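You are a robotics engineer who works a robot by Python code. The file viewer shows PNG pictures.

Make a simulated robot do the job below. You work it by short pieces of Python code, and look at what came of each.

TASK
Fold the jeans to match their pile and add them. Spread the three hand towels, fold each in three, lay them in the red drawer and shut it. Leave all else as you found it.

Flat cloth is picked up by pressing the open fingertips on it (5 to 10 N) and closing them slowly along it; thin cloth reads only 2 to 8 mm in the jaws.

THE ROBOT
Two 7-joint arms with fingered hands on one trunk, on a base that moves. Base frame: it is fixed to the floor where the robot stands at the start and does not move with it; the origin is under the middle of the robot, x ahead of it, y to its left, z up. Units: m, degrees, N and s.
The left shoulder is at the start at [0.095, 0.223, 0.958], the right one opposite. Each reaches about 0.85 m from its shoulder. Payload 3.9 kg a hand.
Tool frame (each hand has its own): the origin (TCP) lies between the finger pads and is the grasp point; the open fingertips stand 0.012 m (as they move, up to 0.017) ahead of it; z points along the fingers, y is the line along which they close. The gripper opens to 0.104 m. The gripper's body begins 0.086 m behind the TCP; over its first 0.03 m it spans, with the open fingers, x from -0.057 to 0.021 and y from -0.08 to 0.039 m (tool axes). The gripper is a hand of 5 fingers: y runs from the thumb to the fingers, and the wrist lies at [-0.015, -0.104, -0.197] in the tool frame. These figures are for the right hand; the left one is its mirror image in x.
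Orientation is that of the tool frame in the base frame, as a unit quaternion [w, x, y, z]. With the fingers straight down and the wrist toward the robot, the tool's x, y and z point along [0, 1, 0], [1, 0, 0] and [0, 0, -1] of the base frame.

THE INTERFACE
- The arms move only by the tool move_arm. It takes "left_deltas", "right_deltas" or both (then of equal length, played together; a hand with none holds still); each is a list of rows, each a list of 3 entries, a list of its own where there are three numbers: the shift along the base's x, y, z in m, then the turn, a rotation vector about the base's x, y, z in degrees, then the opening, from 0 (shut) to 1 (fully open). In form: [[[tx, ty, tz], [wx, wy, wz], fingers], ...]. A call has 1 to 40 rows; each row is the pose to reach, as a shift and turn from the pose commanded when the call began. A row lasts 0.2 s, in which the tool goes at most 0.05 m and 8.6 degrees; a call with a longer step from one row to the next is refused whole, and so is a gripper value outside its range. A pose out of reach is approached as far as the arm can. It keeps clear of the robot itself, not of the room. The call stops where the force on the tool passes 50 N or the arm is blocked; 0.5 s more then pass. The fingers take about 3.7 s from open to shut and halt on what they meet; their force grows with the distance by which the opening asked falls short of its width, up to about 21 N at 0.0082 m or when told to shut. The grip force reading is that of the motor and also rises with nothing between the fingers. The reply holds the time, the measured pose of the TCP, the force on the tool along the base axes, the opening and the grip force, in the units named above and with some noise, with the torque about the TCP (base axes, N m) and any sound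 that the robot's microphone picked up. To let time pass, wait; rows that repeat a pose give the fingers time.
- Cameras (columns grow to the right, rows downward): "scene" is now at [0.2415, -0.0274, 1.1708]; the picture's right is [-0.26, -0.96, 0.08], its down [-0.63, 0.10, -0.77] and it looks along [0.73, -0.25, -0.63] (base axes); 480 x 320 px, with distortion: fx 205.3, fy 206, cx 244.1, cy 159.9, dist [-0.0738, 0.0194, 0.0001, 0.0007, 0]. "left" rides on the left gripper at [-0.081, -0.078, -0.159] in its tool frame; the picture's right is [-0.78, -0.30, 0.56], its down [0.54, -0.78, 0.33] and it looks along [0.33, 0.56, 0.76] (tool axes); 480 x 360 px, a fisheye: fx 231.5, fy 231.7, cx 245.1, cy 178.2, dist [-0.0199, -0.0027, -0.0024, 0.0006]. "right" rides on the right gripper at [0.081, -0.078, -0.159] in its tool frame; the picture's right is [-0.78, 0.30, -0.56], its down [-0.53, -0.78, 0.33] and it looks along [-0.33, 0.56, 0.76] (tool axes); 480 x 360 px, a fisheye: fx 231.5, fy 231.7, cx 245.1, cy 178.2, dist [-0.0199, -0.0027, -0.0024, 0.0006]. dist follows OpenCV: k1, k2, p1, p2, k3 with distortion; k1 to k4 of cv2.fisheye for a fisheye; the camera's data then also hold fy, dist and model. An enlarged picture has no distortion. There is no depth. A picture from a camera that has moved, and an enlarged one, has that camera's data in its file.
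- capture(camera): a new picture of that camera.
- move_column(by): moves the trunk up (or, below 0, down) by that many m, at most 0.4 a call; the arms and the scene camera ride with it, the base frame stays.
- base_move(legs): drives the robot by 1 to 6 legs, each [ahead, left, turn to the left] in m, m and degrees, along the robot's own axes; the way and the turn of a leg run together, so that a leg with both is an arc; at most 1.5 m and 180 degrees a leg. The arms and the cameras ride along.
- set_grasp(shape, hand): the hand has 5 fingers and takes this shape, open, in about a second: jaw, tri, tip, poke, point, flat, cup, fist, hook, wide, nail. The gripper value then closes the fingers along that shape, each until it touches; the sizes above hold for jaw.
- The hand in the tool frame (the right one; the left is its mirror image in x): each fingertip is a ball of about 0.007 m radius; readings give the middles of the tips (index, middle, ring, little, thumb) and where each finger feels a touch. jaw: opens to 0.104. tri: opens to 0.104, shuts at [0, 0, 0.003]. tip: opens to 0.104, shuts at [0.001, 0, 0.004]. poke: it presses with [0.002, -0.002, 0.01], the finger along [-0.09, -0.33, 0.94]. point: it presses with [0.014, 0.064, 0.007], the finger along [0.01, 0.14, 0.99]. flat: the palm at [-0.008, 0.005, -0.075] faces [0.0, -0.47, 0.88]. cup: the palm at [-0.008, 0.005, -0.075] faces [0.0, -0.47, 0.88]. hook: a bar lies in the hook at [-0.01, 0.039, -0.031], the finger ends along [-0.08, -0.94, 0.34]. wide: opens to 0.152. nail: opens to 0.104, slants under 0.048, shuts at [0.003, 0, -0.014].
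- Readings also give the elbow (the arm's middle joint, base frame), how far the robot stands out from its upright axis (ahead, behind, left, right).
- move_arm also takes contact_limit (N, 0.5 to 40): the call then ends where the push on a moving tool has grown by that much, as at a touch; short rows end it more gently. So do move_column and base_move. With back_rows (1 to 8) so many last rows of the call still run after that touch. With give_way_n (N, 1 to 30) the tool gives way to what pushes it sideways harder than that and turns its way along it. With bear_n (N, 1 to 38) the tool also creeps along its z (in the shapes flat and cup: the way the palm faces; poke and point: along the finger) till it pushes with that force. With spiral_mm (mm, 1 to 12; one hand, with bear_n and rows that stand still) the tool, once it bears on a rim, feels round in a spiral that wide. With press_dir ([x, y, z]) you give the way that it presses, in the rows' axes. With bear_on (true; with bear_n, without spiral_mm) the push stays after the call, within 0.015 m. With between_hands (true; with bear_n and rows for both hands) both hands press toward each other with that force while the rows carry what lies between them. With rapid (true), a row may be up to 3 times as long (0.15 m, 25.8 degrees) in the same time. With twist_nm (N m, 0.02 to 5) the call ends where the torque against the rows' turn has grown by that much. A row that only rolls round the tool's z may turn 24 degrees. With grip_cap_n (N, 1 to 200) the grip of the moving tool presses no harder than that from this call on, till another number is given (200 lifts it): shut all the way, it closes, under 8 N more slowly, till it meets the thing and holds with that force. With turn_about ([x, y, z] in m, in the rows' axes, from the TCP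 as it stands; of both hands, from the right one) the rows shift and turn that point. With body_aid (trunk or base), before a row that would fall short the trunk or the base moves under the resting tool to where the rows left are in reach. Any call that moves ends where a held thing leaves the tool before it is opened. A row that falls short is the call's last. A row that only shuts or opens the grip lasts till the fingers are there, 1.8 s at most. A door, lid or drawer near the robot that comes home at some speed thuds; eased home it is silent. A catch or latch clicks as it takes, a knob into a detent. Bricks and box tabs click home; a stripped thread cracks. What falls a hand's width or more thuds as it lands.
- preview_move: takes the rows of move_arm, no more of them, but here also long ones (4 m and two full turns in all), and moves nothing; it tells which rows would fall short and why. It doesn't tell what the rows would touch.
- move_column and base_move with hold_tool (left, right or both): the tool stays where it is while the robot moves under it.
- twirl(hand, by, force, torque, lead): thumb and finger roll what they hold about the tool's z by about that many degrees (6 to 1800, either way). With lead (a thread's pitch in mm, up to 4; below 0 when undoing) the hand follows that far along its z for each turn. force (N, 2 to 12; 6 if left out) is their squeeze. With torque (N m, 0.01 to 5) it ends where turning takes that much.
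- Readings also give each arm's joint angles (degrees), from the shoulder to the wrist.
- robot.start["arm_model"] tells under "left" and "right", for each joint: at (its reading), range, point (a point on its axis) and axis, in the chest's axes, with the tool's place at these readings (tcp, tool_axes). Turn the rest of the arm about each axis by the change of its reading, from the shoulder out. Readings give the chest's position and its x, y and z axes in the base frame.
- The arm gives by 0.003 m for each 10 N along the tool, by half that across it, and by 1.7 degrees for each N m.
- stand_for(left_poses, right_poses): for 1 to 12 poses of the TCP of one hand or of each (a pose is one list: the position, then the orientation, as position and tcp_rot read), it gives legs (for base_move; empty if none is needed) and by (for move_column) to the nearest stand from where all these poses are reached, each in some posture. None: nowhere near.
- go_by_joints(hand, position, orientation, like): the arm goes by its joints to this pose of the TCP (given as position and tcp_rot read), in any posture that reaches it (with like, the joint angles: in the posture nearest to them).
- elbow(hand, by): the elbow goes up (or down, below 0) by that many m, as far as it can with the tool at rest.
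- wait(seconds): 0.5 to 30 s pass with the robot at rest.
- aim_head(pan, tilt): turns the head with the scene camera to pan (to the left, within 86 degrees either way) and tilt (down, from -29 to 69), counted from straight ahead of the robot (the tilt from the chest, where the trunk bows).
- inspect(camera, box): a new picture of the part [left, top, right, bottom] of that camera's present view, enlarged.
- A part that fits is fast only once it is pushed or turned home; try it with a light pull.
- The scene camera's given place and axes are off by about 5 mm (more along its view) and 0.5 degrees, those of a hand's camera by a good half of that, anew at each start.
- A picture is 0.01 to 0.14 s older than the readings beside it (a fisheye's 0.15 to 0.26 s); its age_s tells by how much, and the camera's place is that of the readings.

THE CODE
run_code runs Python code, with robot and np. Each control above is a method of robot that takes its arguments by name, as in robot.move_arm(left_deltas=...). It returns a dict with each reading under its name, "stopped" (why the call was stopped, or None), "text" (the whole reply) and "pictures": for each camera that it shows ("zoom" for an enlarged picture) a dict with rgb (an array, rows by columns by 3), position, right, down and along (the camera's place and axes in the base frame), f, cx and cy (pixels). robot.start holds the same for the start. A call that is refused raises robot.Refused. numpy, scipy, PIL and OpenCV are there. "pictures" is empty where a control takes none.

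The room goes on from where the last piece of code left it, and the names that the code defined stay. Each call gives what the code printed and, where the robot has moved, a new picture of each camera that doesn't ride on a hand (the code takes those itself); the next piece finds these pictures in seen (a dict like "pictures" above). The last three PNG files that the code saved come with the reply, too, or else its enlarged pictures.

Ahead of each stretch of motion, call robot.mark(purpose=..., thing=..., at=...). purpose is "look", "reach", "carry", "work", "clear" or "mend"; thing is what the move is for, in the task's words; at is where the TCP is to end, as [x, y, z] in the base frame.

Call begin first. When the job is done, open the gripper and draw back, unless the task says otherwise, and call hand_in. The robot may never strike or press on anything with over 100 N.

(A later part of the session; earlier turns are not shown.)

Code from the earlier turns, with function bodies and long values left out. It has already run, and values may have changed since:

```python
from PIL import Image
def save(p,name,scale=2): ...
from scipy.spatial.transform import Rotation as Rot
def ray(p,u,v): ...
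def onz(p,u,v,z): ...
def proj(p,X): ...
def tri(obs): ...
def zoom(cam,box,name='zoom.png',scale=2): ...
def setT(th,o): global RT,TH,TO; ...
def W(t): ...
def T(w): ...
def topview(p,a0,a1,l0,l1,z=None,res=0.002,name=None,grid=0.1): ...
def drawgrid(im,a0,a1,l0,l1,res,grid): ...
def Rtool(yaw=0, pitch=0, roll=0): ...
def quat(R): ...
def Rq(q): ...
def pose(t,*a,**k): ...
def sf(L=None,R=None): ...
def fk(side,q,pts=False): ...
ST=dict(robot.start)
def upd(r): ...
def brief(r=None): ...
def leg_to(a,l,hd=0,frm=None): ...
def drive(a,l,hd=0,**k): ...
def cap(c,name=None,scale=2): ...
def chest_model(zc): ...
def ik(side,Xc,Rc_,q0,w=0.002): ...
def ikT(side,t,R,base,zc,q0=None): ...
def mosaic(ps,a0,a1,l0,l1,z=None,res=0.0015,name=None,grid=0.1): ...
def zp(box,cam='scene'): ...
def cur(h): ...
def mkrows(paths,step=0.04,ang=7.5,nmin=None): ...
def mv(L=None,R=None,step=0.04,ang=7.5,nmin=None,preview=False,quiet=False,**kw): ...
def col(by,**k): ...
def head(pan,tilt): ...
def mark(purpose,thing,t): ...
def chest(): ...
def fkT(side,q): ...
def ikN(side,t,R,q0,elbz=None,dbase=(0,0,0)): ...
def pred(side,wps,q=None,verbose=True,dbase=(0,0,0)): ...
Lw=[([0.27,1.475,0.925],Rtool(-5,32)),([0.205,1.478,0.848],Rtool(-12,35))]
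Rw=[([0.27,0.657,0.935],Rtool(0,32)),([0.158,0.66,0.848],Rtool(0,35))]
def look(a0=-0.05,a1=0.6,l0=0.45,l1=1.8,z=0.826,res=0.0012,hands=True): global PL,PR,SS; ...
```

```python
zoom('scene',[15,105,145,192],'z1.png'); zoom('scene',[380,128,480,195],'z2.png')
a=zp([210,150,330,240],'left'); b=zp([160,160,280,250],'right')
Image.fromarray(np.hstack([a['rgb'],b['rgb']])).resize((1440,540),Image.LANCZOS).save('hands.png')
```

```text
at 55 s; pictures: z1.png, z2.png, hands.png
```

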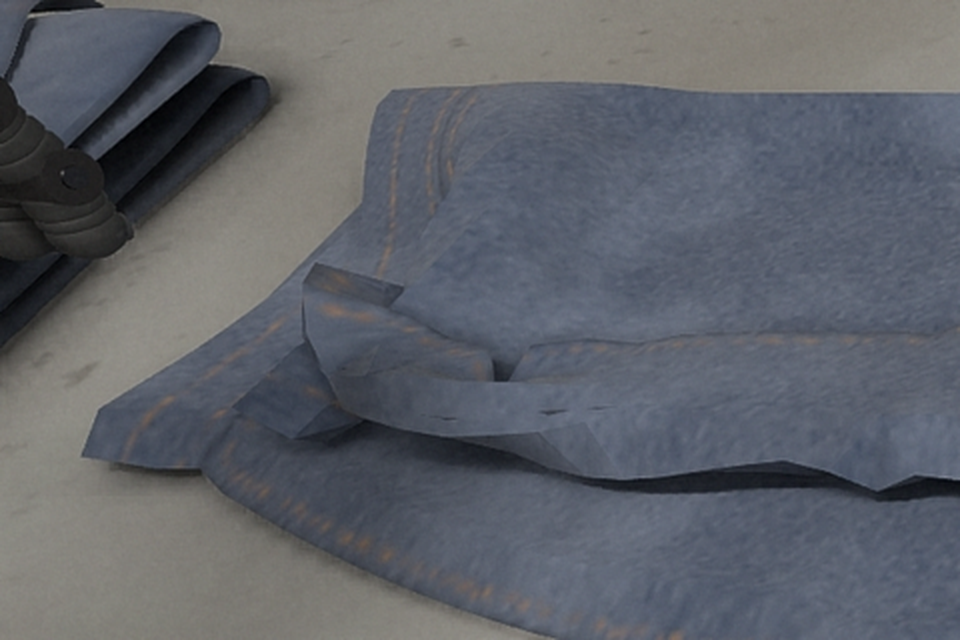

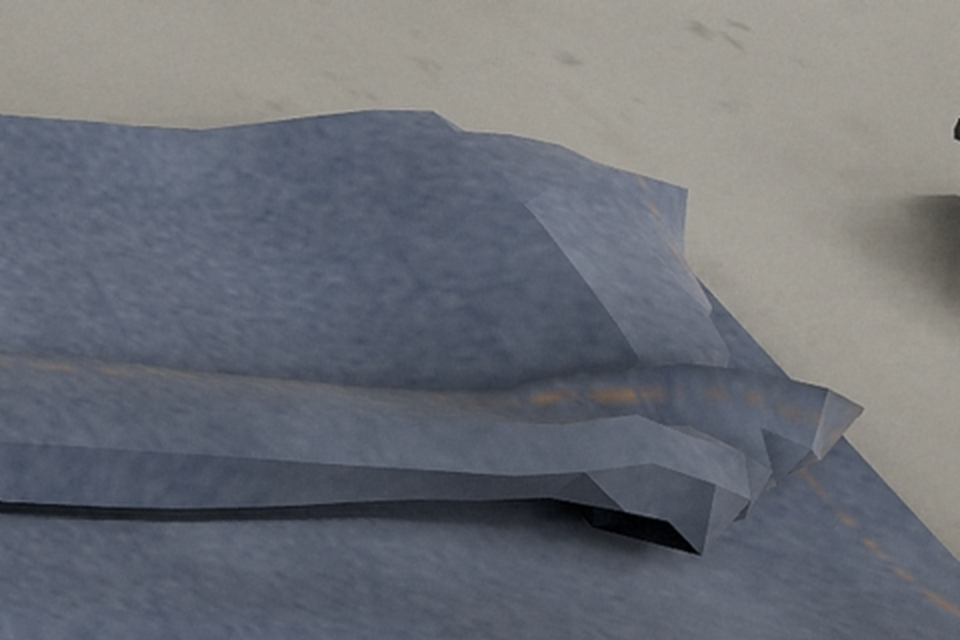

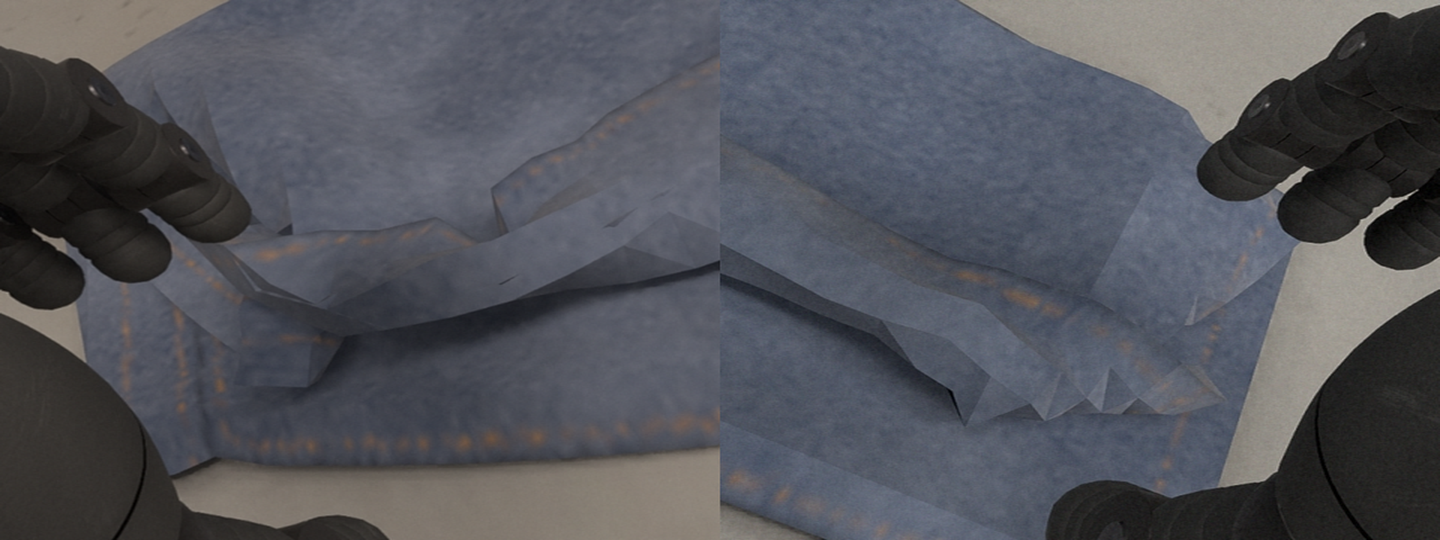

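```python
def tipto(side,tip_t,R,opening,which='fingers'):
    # TCP (table coords) that puts the bottom of the middle fingertip (or thumb) at tip_t
    y=0.007+0.052*opening
    loc=np.array([0.003*(1 if side=='left' else -1),y,0.0042]) if which=='fingers' else np.array([0,-y-0.001,0.003])
    return np.array(tip_t,float)+[0,0,0.007]-RT.T@(R@loc)
Rr=Rtool(0,-10)
Lw=[(tipto('left',[0.27,1.33,0.87],Rr,0.6),Rr),(tipto('left',[0.275,1.33,0.829],Rr,0.6),Rr),(tipto('left',[0.07,1.33,0.829],Rr,0.6),Rr)]
Rw=[(tipto('right',[0.22,0.8,0.87],Rr,0.6),Rr),(tipto('right',[0.225,0.8,0.829],Rr,0.6),Rr),(tipto('right',[0.07,0.8,0.829],Rr,0.6),Rr)]
pred('left',Lw);pred('right',Rw); mv(L=Lw,R=Rw,preview=True)
pred('left',Lw,dbase=(-0.07,0,0));pred('right',Rw,dbase=(-0.07,0,0));
```

```text
left [0.233 1.327 0.888] q [  91   48  -48  104   66 -104   43] err 0.0 0.0 elbow [-0.007  1.532  0.938]
left [0.238 1.327 0.847] q [ 86  49 -49 105  63 -99  44] err 0.0 0.0 elbow [-0.017  1.536  0.919]
left [0.033 1.327 0.847] q [  78   69  -37  142   84 -105   64] err 0.0113 3.6 elbow [-0.113  1.601  0.937]
right [0.183 0.803 0.888] q [ -4 145  14 114 116 -39  42] err 0.0 0.0 elbow [-0.131  0.67   1.234]
right [0.188 0.803 0.847] q [ -9 145  14 116 108 -34  49] err 0.0 0.0 elbow [-0.107  0.67   1.222]
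right [0.033 0.803 0.847] q [ 17 130   3 142  98 -46  58] err 0.0084 2.7 elbow [-0.226  0.605  1.196]
14 rows: left hand would fall short: row 14 (row 14: joint 4 at its end (1 is at the shoulder); short by 0.018 m and 0.0 degrees; the last pose is in reach with the trunk moved by -0.1 m; with body_aid the robot looks for a place from which the rows are in reach)
right hand would fall short: row 14 (row 14: joint 4 at its end (1 is at the shoulder); short by 0.011 m and 0.0 degrees; the last pose is in reach with the trunk moved by 0.05 m; with body_aid the robot looks for a place from which the rows are in reach)
left fingertips at the last pose, as now bent (base frame): [[0.839, 0.681, 0.836], [0.843, 0.697, 0.836], [0.849, 0.714, 0.84], [0.856, 0.727, 0.852], [0.767, 0.703, 0.851]]
right fingertips at the last pose, as now bent (base frame): [[0.728, 0.181, 0.836], [0.725, 0.165, 0.836], [0.723, 0.149, 0.84], [0.723, 0.132, 0.851], [0.653, 0.192, 0.85]]
left [0.233 1.327 0.888] q [  95   40  -51   86   61 -100   34] err 0.0 0.0 elbow [-0.046  1.497  0.946]
left [0.238 1.327 0.847] q [ 90  41 -52  87  59 -95  35] err 0.0 0.0 elbow [-0.052  1.501  0.927]
left [0.033 1.327 0.847] q [  80   64  -43  134   74 -103   59] err 0.0 0.0 elbow [-0.156  1.587  0.928]
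right [0.183 0.803 0.888] q [-17 145  24  98 117 -44  37] err 0.0 0.0 elbow [-0.146  0.673  1.204]
right [0.188 0.803 0.847] q [-22 145  24  99 112 -39  41] err 0.0 0.0 elbow [-0.128  0.673  1.19 ]
right [0.033 0.803 0.847] q [  5 140   7 133  97 -36  59] err 0.0 0.0 elbow [-0.243  0.643  1.226]
at 55 s; pictures: scene
```

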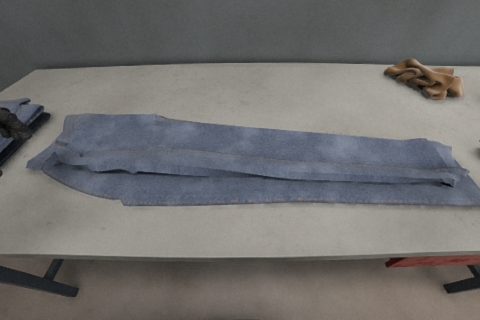

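```python
mark('mend','jeans',Lw[1][0])
drive(-0.395,1.08)
mv(L=Lw[:2],R=Rw[:2],step=[0.04,0.015])
look()
```

```text
t=56.3 stop=None
 left T=[0.047 1.483 0.949] z=[ 0.17  0.   -0.98] y=[0.98 0.   0.17] F=[ 0.2 -0.3  0.4] w=0.0625 g=0.1 elbowT=[-0.35  1.62  1.03] q=[71, 102, -30, 125, 88, -65, 30]
 right T=[0.027 0.657 0.95 ] z=[ 0.17 -0.01 -0.98] y=[ 0.98 -0.01  0.17] F=[ 0.3 -0.5 -0.2] w=0.0617 g=0.0 elbowT=[-0.41  0.61  1.18] q=[45, 134, -27, 126, 111, -31, 19]
 base T=[-0.392  1.076] hd=-0.2 chest=[-0.347  1.076  0.992] trunk=[-0.117, 0.274]
t=59.7 stop=None
 left T=[0.238 1.326 0.846] z=[-0.18 -0.   -0.98] y=[ 0.98  0.   -0.18] F=[ 0.2 -0.3  0.2] w=0.0625 g=0.0 elbowT=[-0.05  1.49  0.91] q=[86, 38, -45, 87, 55, -98, 32]
 right T=[0.19  0.802 0.846] z=[-0.18 -0.   -0.98] y=[ 0.98 -0.   -0.18] F=[-0.4  0.5  0.3] w=0.0617 g=0.0 elbowT=[-0.13  0.63  1.14] q=[-29, 135, 39, 99, 98, -51, 45]
 base T=[-0.392  1.076] hd=-0.2 chest=[-0.344  1.076  0.992] trunk=[-0.117, 0.274]
 left joints allow a turn about the tool's z of: [100.0, -110.0] | right joints allow a turn about the tool's z of: [70.0, -110.0]
at 60 s; pictures: scene, scene.png, top.png, hands.png
```

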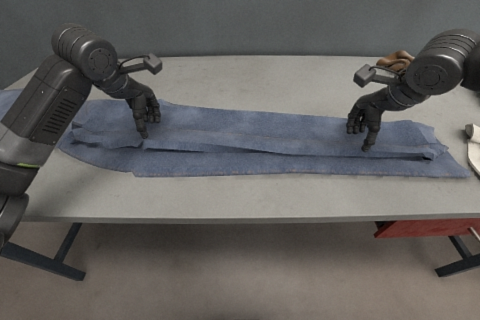

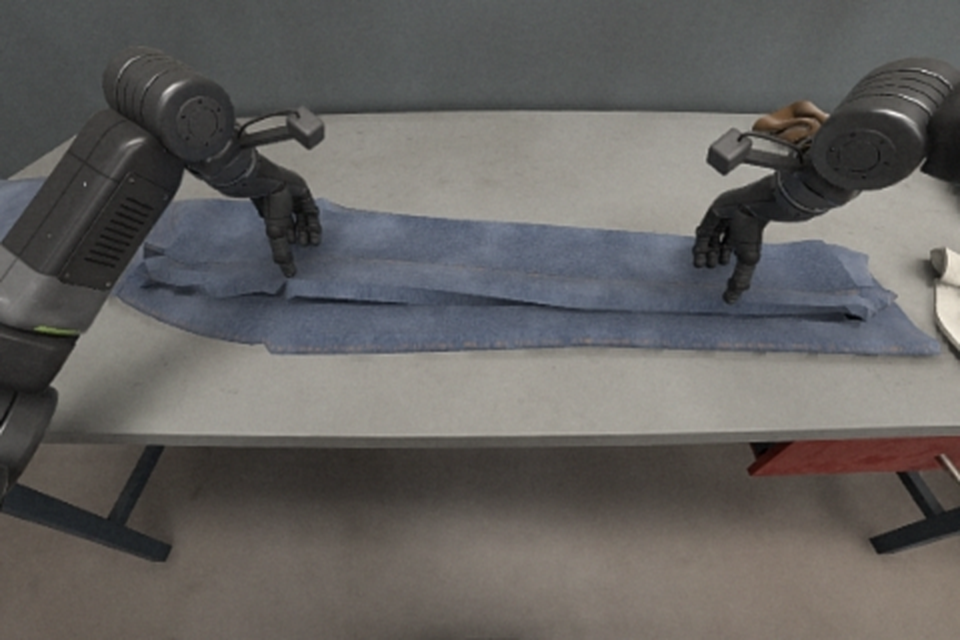

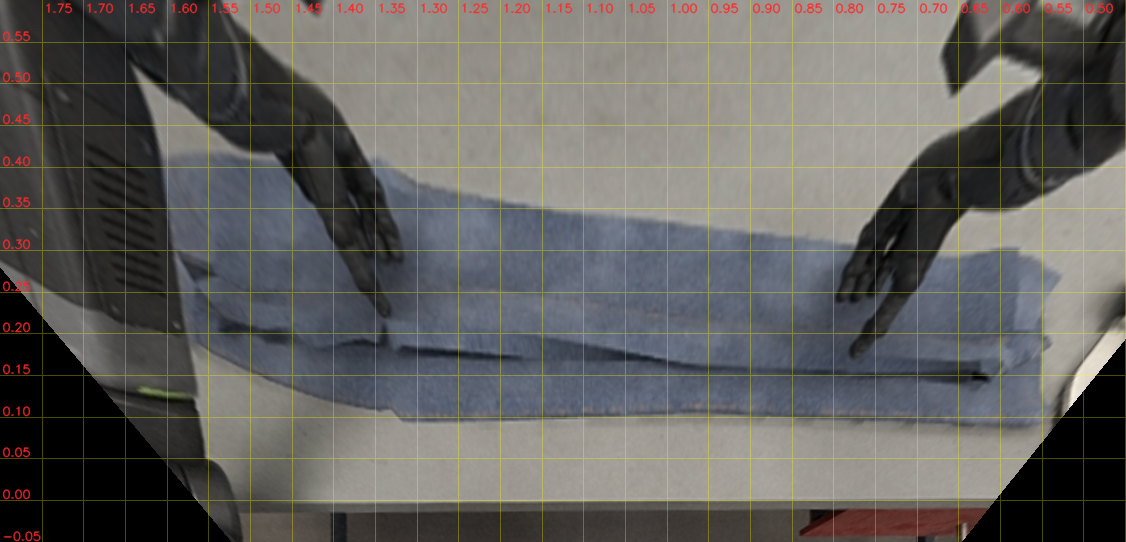

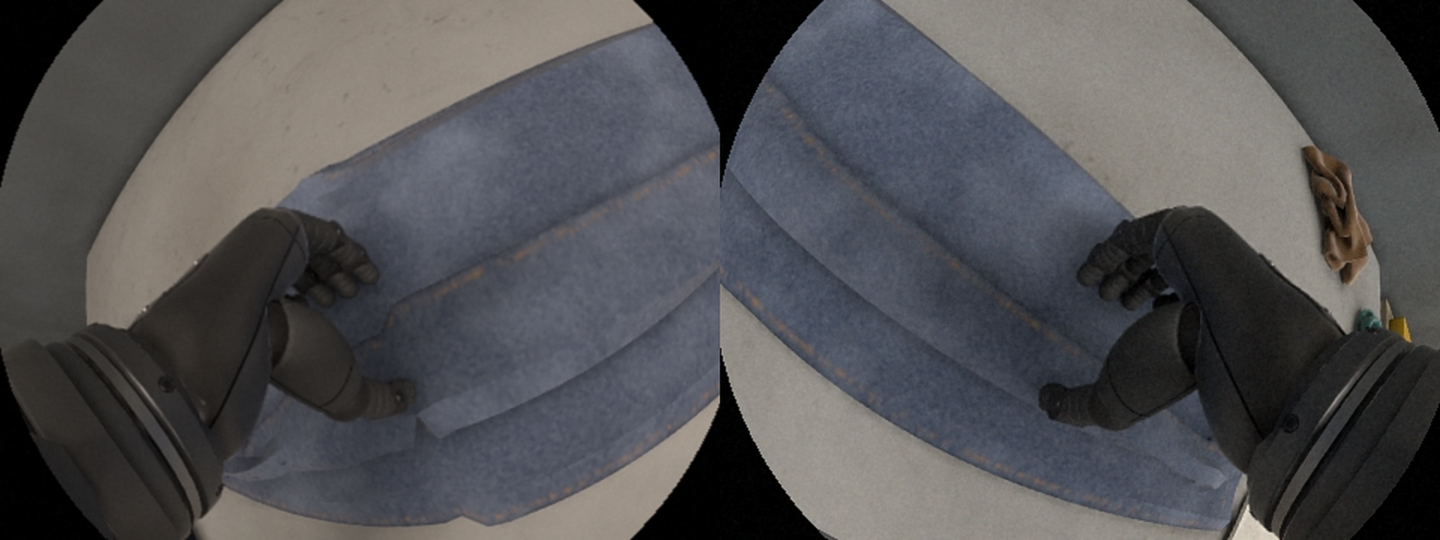

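```python
mark('mend','jeans',Lw[2][0])
pL=cur('left')[0]; pR=cur('right')[0]
mv(L=[(pL+[-0.1,0,0],)],R=[(pR+[-0.07,0,0],)],step=0.014)
look()
```

```text
t=61.8 stop=None
 left T=[0.138 1.327 0.846] z=[-0.18 -0.   -0.98] y=[ 0.98  0.   -0.18] F=[-0.1 -0.1  0. ] w=0.0627 g=0.0 elbowT=[-0.1   1.54  0.91] q=[82, 51, -44, 112, 63, -102, 46]
 right T=[0.119 0.802 0.846] z=[-0.17 -0.   -0.98] y=[ 0.98 -0.   -0.17] F=[-0.1  0.8  0.4] w=0.0617 g=0.0 elbowT=[-0.17  0.6   1.15] q=[-19, 128, 34, 115, 92, -53, 54]
 base T=[-0.392  1.076] hd=-0.2 chest=[-0.345  1.076  0.993] trunk=[-0.117, 0.274]
 left joints allow a turn about the tool's z of: [160.0, -150.0] | right joints allow a turn about the tool's z of: [90.0, -150.0]
at 62 s; pictures: scene, scene.png, top.png, hands.png
```

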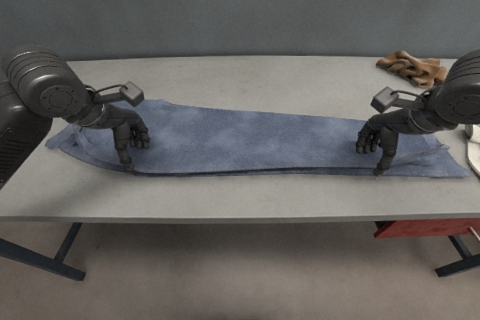

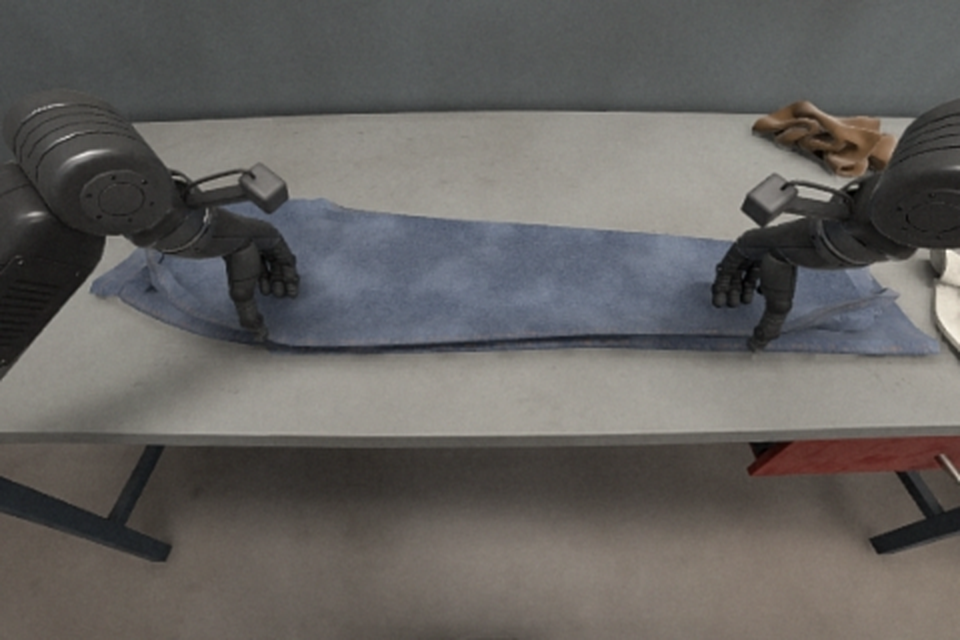

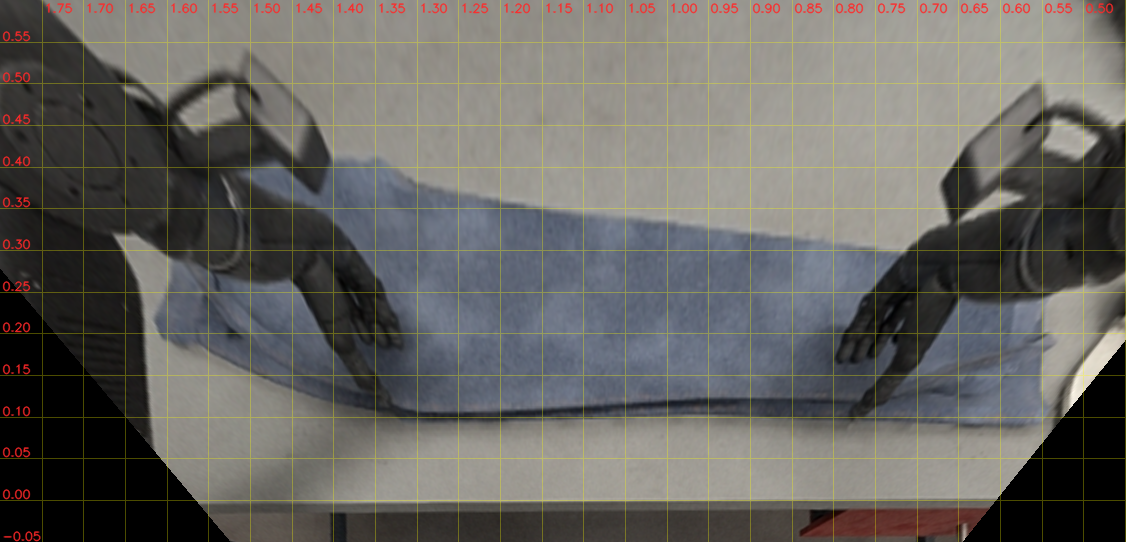

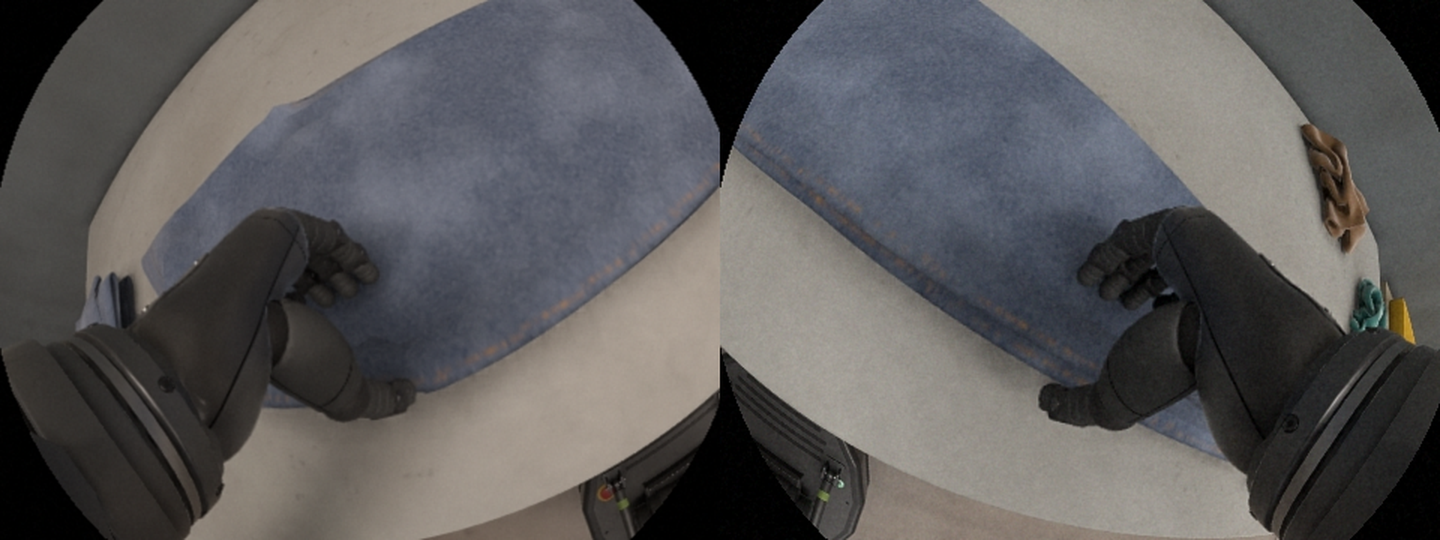

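```python
zoom('scene',[40,112,130,172],'z1.png'); zoom('scene',[390,122,480,182],'z2.png')
```

```text
at 62 s; pictures: z1.png, z2.png
```

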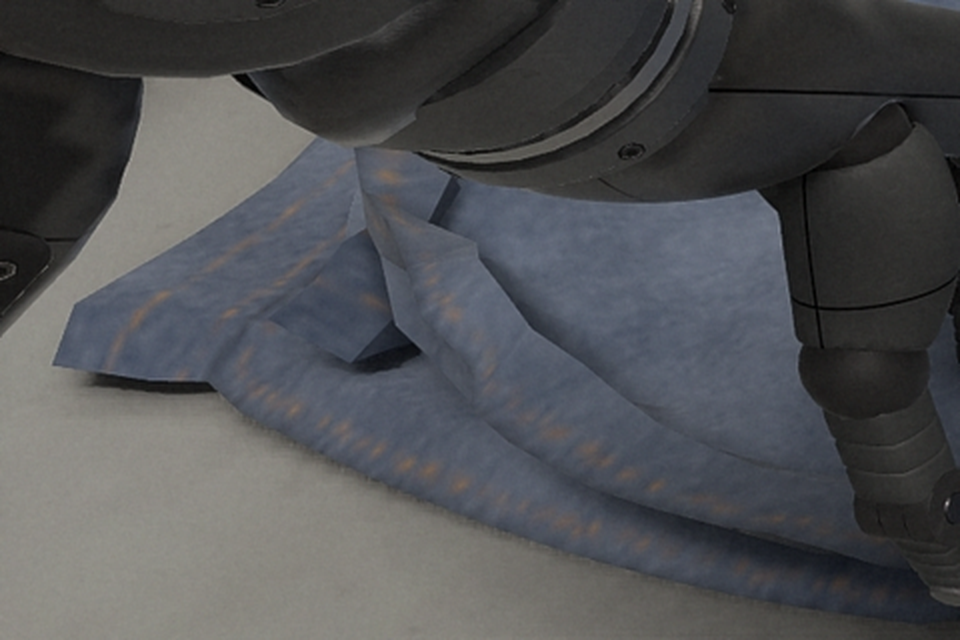

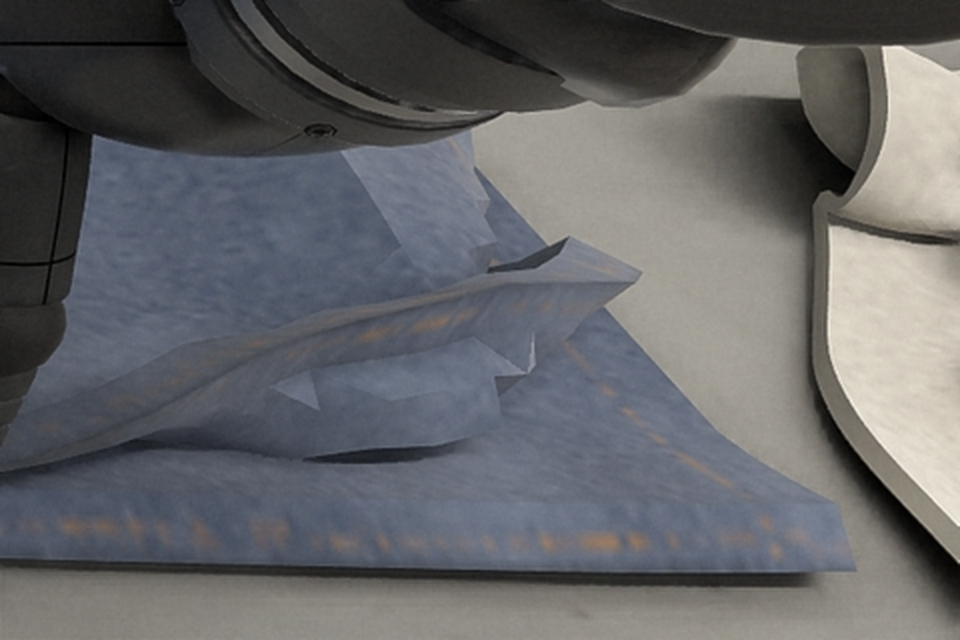

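```python
Rl=Rtool(-20,-12); Rr2=Rtool(15,-12)
Lw=[(tipto('left',[0.25,1.42,0.830],Rl,0.6),Rl),(tipto('left',[0.305,1.53,0.832],Rl,0.6),Rl),(tipto('left',[0.25,1.57,0.831],Rl,0.6),Rl),(tipto('left',[0.17,1.585,0.830],Rl,0.6),Rl),(tipto('left',[0.15,1.57,0.90],Rl,0.6),Rl)]
Rw=[(tipto('right',[0.19,0.7,0.830],Rr2,0.6),Rr2),(tipto('right',[0.205,0.61,0.831],Rr2,0.6),Rr2),(tipto('right',[0.16,0.59,0.830],Rr2,0.6),Rr2),(tipto('right',[0.10,0.585,0.829],Rr2,0.6),Rr2),(tipto('right',[0.09,0.6,0.90],Rr2,0.6),Rr2)]
pred('left',Lw);pred('right',Rw); mv(L=Lw,R=Rw,preview=True,step=0.02)
```

```text
left [0.215 1.43  0.849] q [ 86  51 -44  81  71 -93   1] err 0.0 0.0 elbow [-0.095  1.543  0.925]
left [0.27  1.54  0.851] q [ 98  44 -46  44  68 -89 -26] err 0.0 0.0 elbow [-0.062  1.516  0.964]
left [0.215 1.58  0.85 ] q [ 91  55 -42  57  73 -92 -25] err 0.0 0.0 elbow [-0.112  1.561  0.948]
left [0.135 1.595 0.849] q [ 80  72 -39  77  84 -90 -19] err 0.0 0.0 elbow [-0.196  1.606  0.946]
left [0.115 1.58  0.919] q [  89   71  -37   80   83 -101  -15] err 0.0 0.0 elbow [-0.188  1.605  0.964]
right [0.154 0.693 0.849] q [-26 118  38  95 107 -57   8] err 0.0 0.0 elbow [-0.188  0.571  1.098]
right [0.169 0.603 0.85 ] q [-30 116  40  78 114 -61 -11] err 0.0 0.0 elbow [-0.189  0.564  1.08 ]
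right [0.124 0.583 0.849] q [-23 106  39  86 107 -66 -10] err 0.0 0.0 elbow [-0.234  0.542  1.055]
right [0.064 0.578 0.848] q [-14  92  43  97  96 -78  -7] err 0.0 0.0 elbow [-0.286  0.527  0.995]
right [0.054 0.593 0.919] q [ -9  95  47  97 100 -87  -4] err 0.0 0.0 elbow [-0.279  0.529  1.018]
27 rows: every row is in reach
left fingertips at the last pose, as now bent (base frame): [[0.967, 0.9, 0.908], [0.976, 0.914, 0.908], [0.987, 0.927, 0.912], [0.999, 0.938, 0.923], [0.907, 0.945, 0.925]]
right fingertips at the last pose, as now bent (base frame): [[0.701, -0.017, 0.908], [0.702, -0.034, 0.908], [0.705, -0.05, 0.911], [0.71, -0.066, 0.923], [0.627, -0.026, 0.925]]
at 62 s; pictures: scene
```

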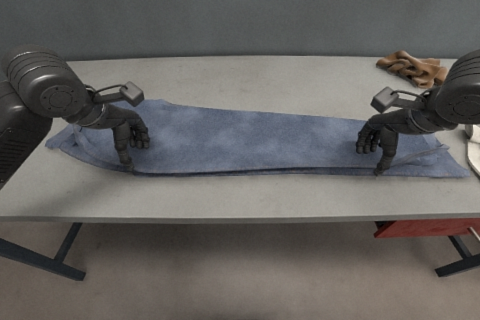

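```python
mark('mend','jeans',Lw[-1][0])
mv(L=Lw,R=Rw,step=[0.025,0.025,0.014,0.014,0.035])
look(hands=False)
a=zp([40,95,160,175]); b=zp([360,105,480,185])
Image.fromarray(np.hstack([a['rgb'],b['rgb']])).resize((1440,480),Image.LANCZOS).save('z.png')
```

```text
t=67.9 stop=None
 left T=[0.115 1.58  0.92 ] z=[-0.2   0.07 -0.98] y=[ 0.92 -0.33 -0.21] F=[ 0.2 -0.1 -0.6] w=0.0629 g=0.2 elbowT=[-0.19  1.6   0.96] q=[87, 70, -34, 79, 82, -102, -15]
 right T=[0.054 0.594 0.919] z=[-0.2  -0.05 -0.98] y=[ 0.94  0.25 -0.21] F=[-0.4  0.8  0.1] w=0.0623 g=0.0 elbowT=[-0.28  0.53  1.02] q=[-2, 95, 39, 96, 100, -86, -3]
 base T=[-0.392  1.076] hd=-0.2 chest=[-0.346  1.076  0.993] trunk=[-0.117, 0.274]
 left joints allow a turn about the tool's z of: [50.0, -140.0] | right joints allow a turn about the tool's z of: [160.0, -90.0]
at 68 s; pictures: scene, scene.png, top.png, z.png
```

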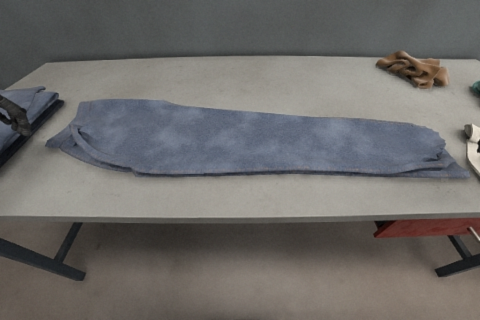

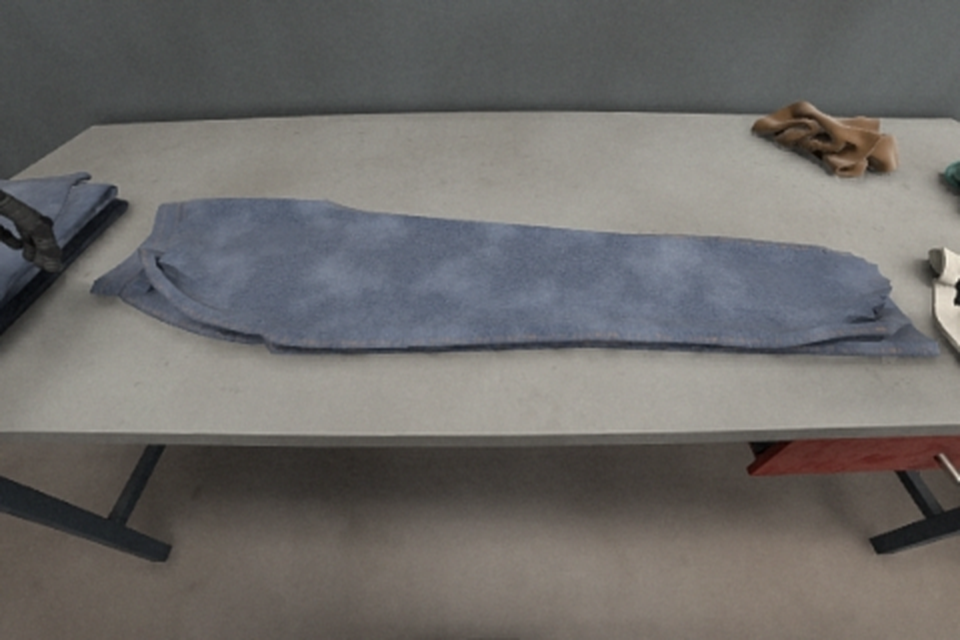

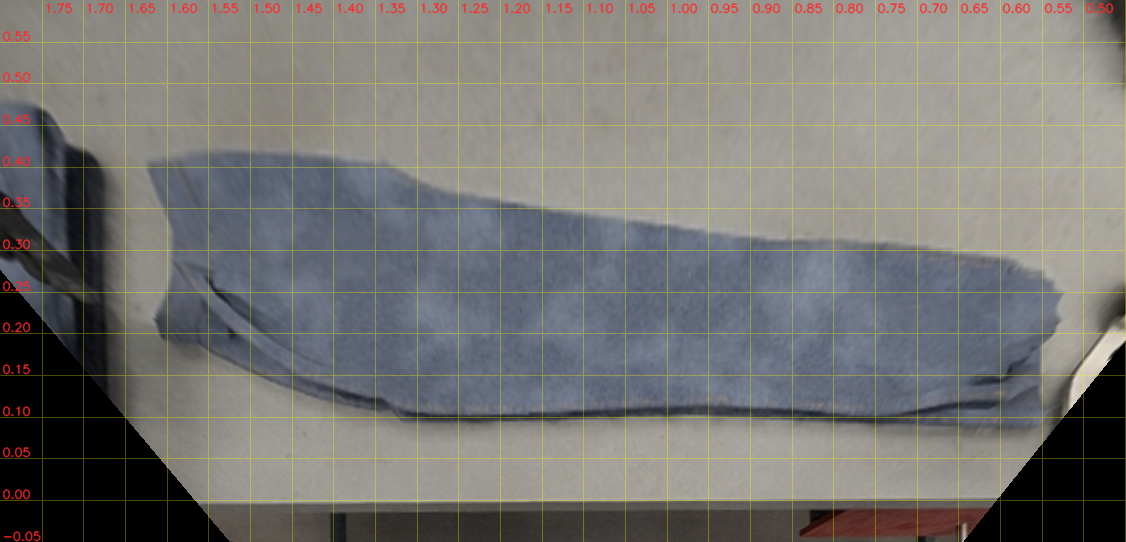

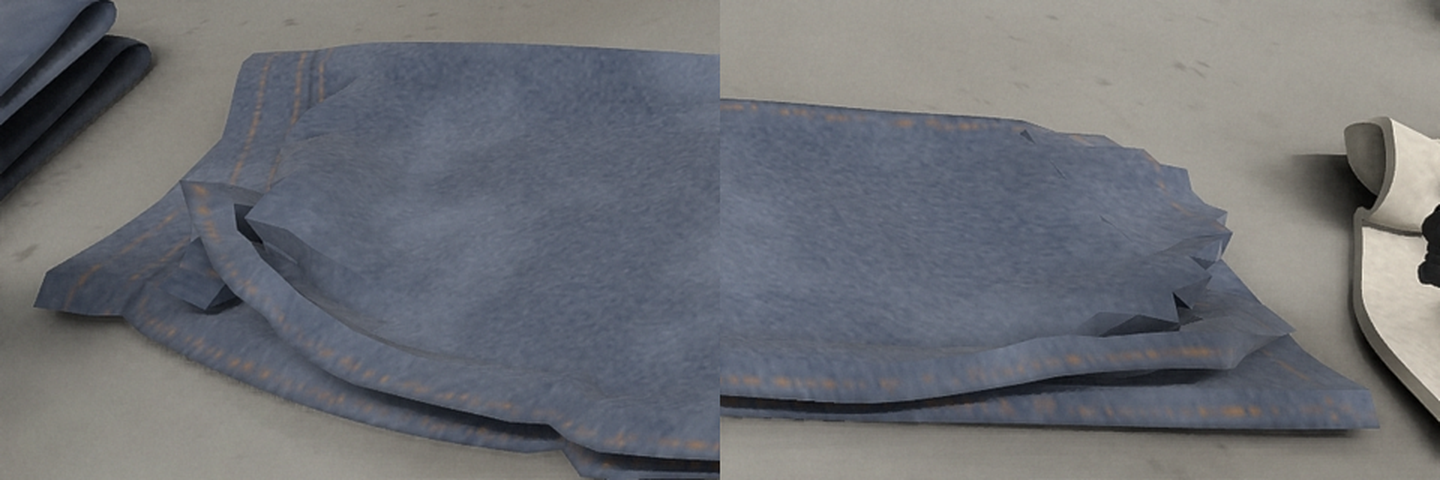

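```python
A=zoom('scene',[40,108,120,161],'z1.png'); PL=cap('left','left.png')
print(proj(PL,W([0.27,1.575,0.84])))
B=zoom('left',[190,80,330,185],'z2.png')
```

```text
[[206.3353 146.1578]]
at 68 s; pictures: z1.png, left.png, z2.png
```

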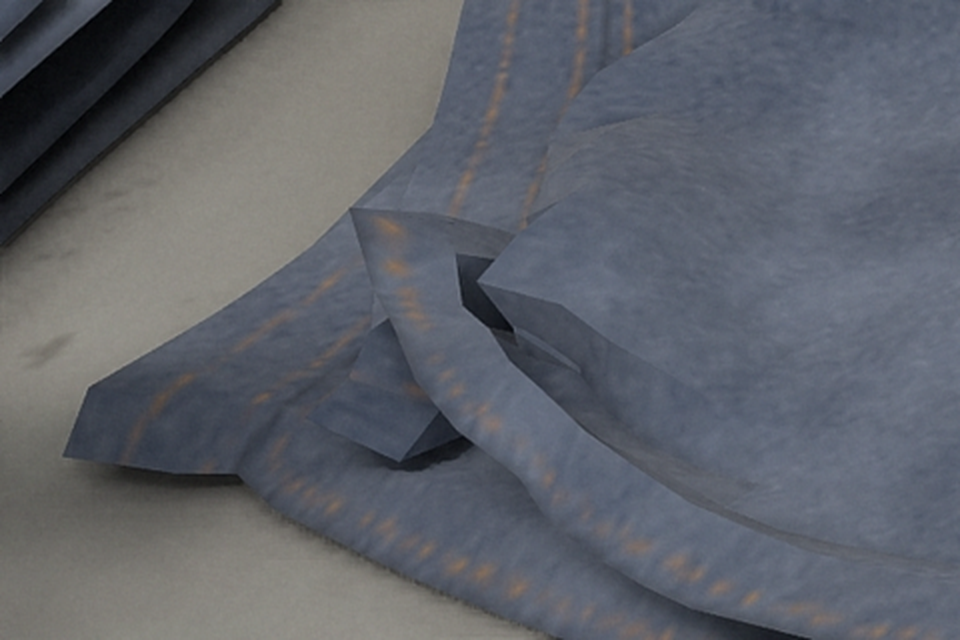

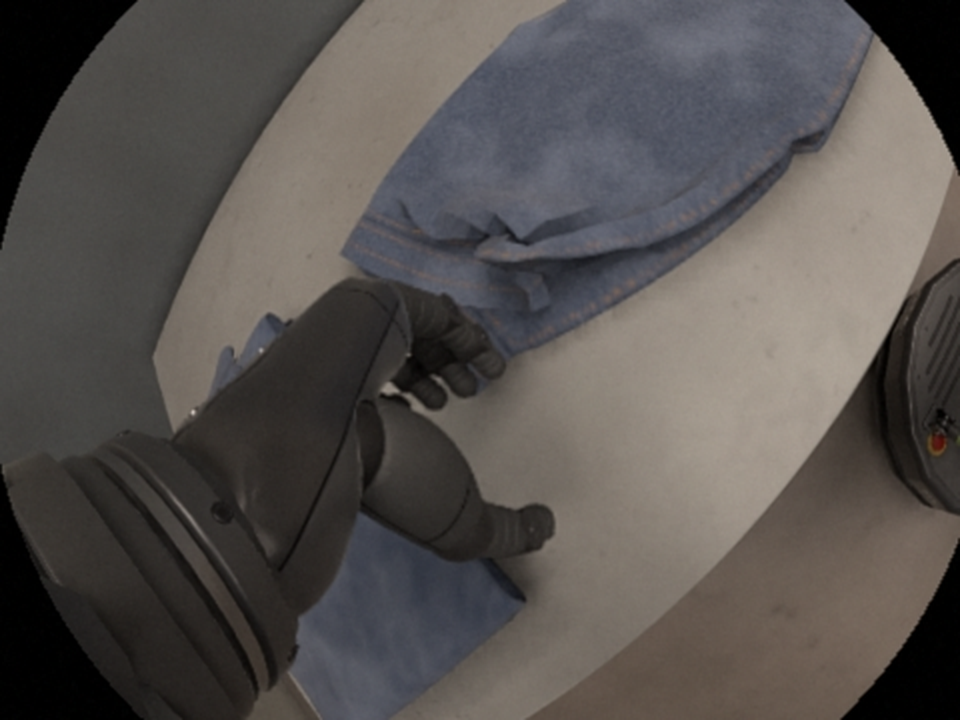

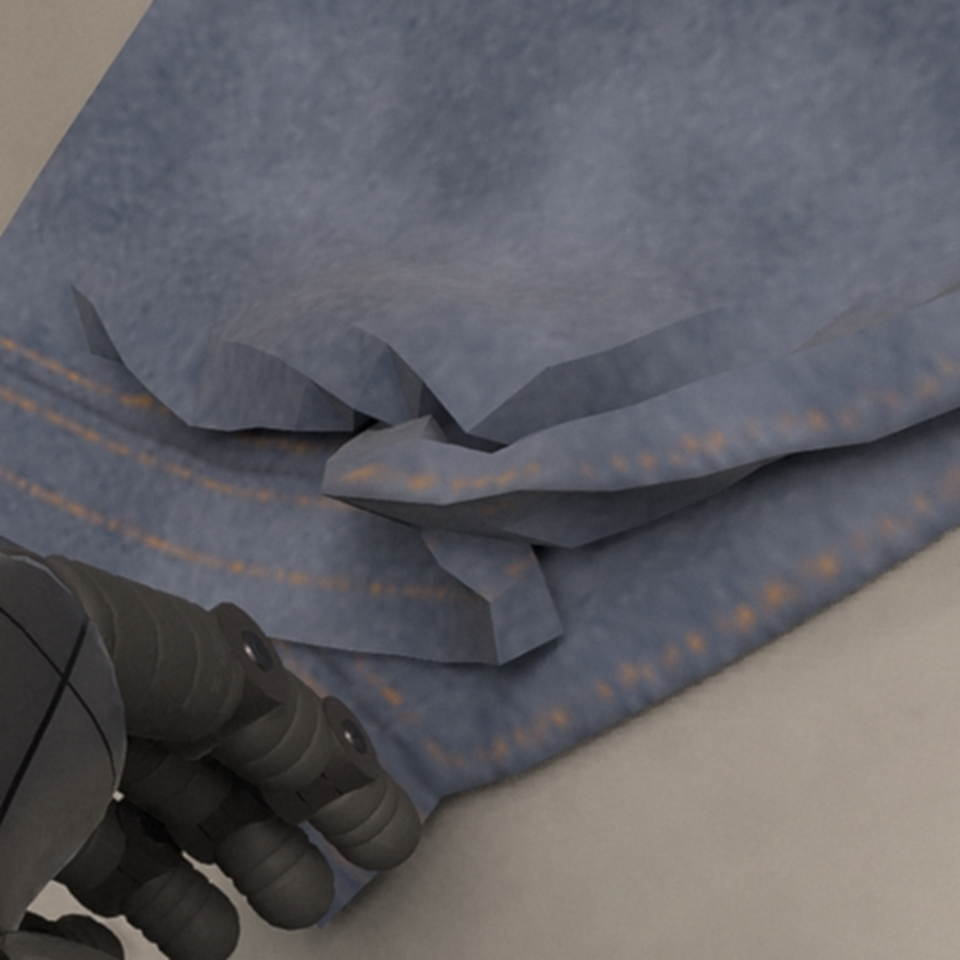

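```python
def tz(*obs):
    X,e=tri([(p,u/2,v/2) for p,u,v in obs]); return np.round(T(X),3),np.round(e,4)
print(tz((A,400,461),(B,562,635)),tz((A,312,418),(B,498,664)),tz((A,351,208),(B,323,494)),tz((A,478,283),(B,468,432)),tz((A,240,475),(B,438,797)))
mosaic([B],0.1,0.4,1.45,1.65,z=0.83,res=0.0004,grid=0.02,name='t1.png');
```

```text
(array([0.183, 1.52 , 0.828]), array([0.0037, 0.0037])) (array([0.184, 1.532, 0.841]), array([0.0036, 0.0036])) (array([0.222, 1.526, 0.87 ]), array([0.0039, 0.0039])) (array([0.212, 1.499, 0.857]), array([0.0037, 0.0037])) (array([0.186, 1.564, 0.822]), array([0.0032, 0.0032]))
at 68 s; pictures: t1.png
```

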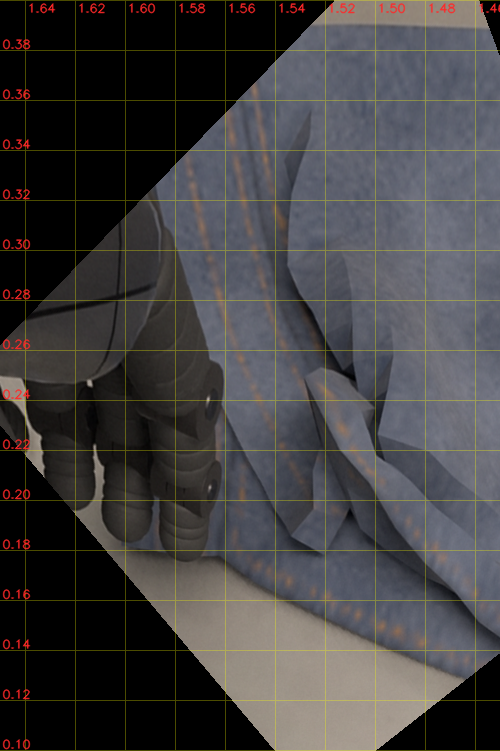

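```python
Rl=Rtool(-45,24)
Lw=[(tipto('left',[0.2,1.545,0.875],Rl,1.0,'thumb'),Rl,1.0),(tipto('left',[0.203,1.532,0.836],Rl,1.0,'thumb'),Rl,1.0)]
pred('left',Lw+[(Lw[-1][0]+[0,0.085,0],)])
mark('mend','jeans',Lw[-1][0]+[0,0.085,0])
mv(L=Lw,step=[0.035,0.014])
mv(L=[(None,)],nmin=[4],bear_n=2.5,press_dir=[0,0,-1])
PL=cap('left','left.png'); A=zoom('scene',[40,108,120,161],'z1.png')
```

```text
left [0.238 1.507 0.909] q [ 77  57 -21  64 101 -80 -48] err 0.0 0.0 elbow [-0.136  1.569  0.91 ]
left [0.241 1.494 0.87 ] q [ 70  57 -20  67 102 -75 -49] err 0.0 0.0 elbow [-0.145  1.569  0.89 ]
left [0.241 1.579 0.87 ] q [ 82  55 -22  43 100 -86 -65] err 0.0 0.0 elbow [-0.121  1.563  0.923]
t=70.3 stop=None
 left T=[0.241 1.493 0.87 ] z=[ 0.29 -0.29 -0.91] y=[ 0.64 -0.65  0.41] F=[-0.1 -0.4  0.5] w=0.1011 g=0.0 elbowT=[-0.15  1.57  0.89] q=[70, 57, -22, 67, 103, -73, -49]
 right T=[0.054 0.594 0.919] z=[-0.2  -0.05 -0.98] y=[ 0.94  0.25 -0.21] F=[-0.1  0.5  0.3] w=0.0623 g=0.1 elbowT=[-0.28  0.53  1.02] q=[-2, 95, 39, 96, 100, -86, -3]
 base T=[-0.392  1.076] hd=-0.2 chest=[-0.346  1.076  0.993] trunk=[-0.117, 0.274]
 left joints allow a turn about the tool's z of: [50.0, -200.0]
t=71.4 stop=None
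 left T=[0.241 1.495 0.867] z=[ 0.29 -0.29 -0.91] y=[ 0.64 -0.65  0.41] F=[-0.2 -0.5  0.6] w=0.1011 g=0.1 elbowT=[-0.15  1.57  0.89] q=[69, 57, -22, 67, 103, -73, -50]
 right T=[0.054 0.594 0.919] z=[-0.2  -0.05 -0.98] y=[ 0.94  0.25 -0.21] F=[-0.1  0.6  0.2] w=0.0623 g=0.0 elbowT=[-0.28  0.53  1.02] q=[-2, 95, 39, 96, 100, -86, -3]
 base T=[-0.392  1.076] hd=-0.2 chest=[-0.345  1.076  0.993] trunk=[-0.117, 0.274]
 left joints allow a turn about the tool's z of: [50.0, -200.0]
at 71 s; pictures: scene, left.png, z1.png
```

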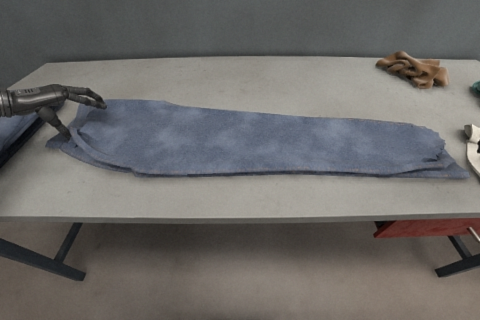

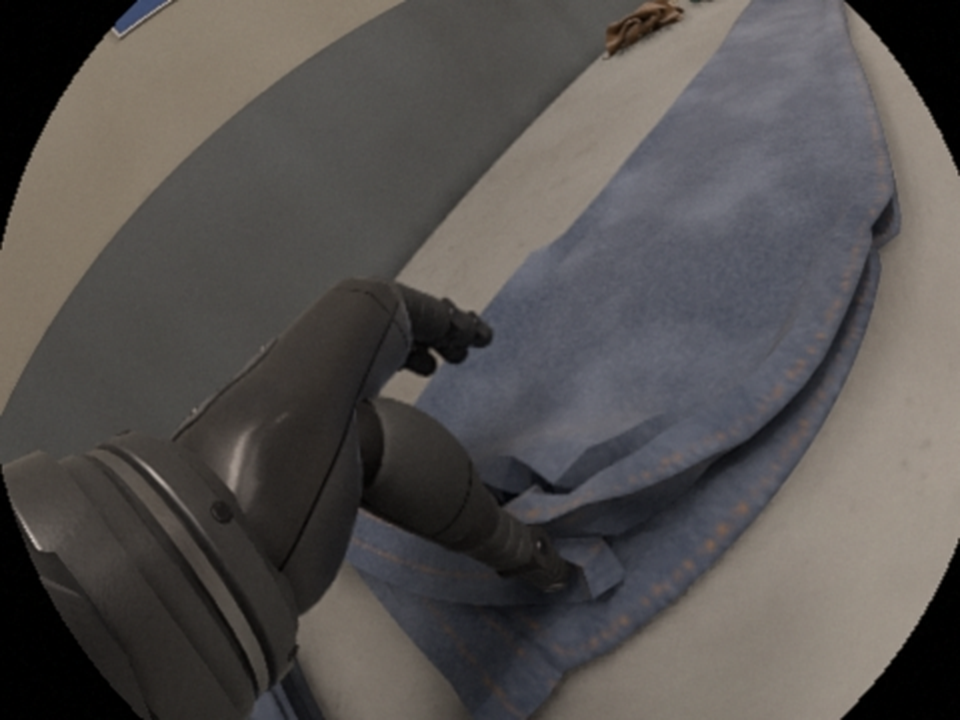

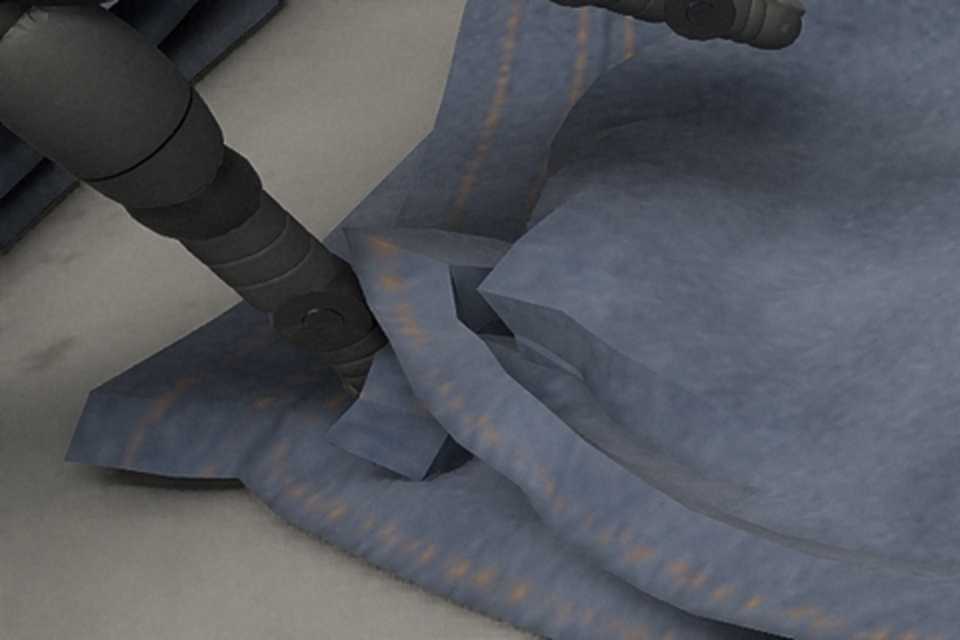

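```python
p=cur('left')[0]
mv(L=[(p+[0.001,-0.007,-0.001],),(p+[0.001,-0.007,-0.006],)],quiet=True)
p=cur('left')[0]
mv(L=[(None,),(p+[-0.004,0.08,0],)],nmin=[4,8],bear_n=3,press_dir=[0,0,-1])
PL=cap('left','left.png'); A=zoom('scene',[30,90,150,170],'z1.png')
```

```text
t=75.1 stop=None
 left T=[0.238 1.567 0.856] z=[ 0.29 -0.29 -0.91] y=[ 0.65 -0.64  0.41] F=[ 0.3 -1.9  2.8] w=0.0990 g=0.0 elbowT=[-0.14  1.57  0.91] q=[76, 56, -21, 48, 103, -82, -63]
 right T=[0.054 0.594 0.919] z=[-0.2  -0.05 -0.98] y=[ 0.94  0.25 -0.21] F=[-0.1  0.6  0.4] w=0.0623 g=0.1 elbowT=[-0.28  0.53  1.02] q=[-2, 95, 39, 96, 100, -86, -3]
 base T=[-0.392  1.076] hd=-0.2 chest=[-0.346  1.076  0.993] trunk=[-0.117, 0.274]
 left joints allow a turn about the tool's z of: [20.0, -190.0]
at 75 s; pictures: scene, left.png, z1.png
```

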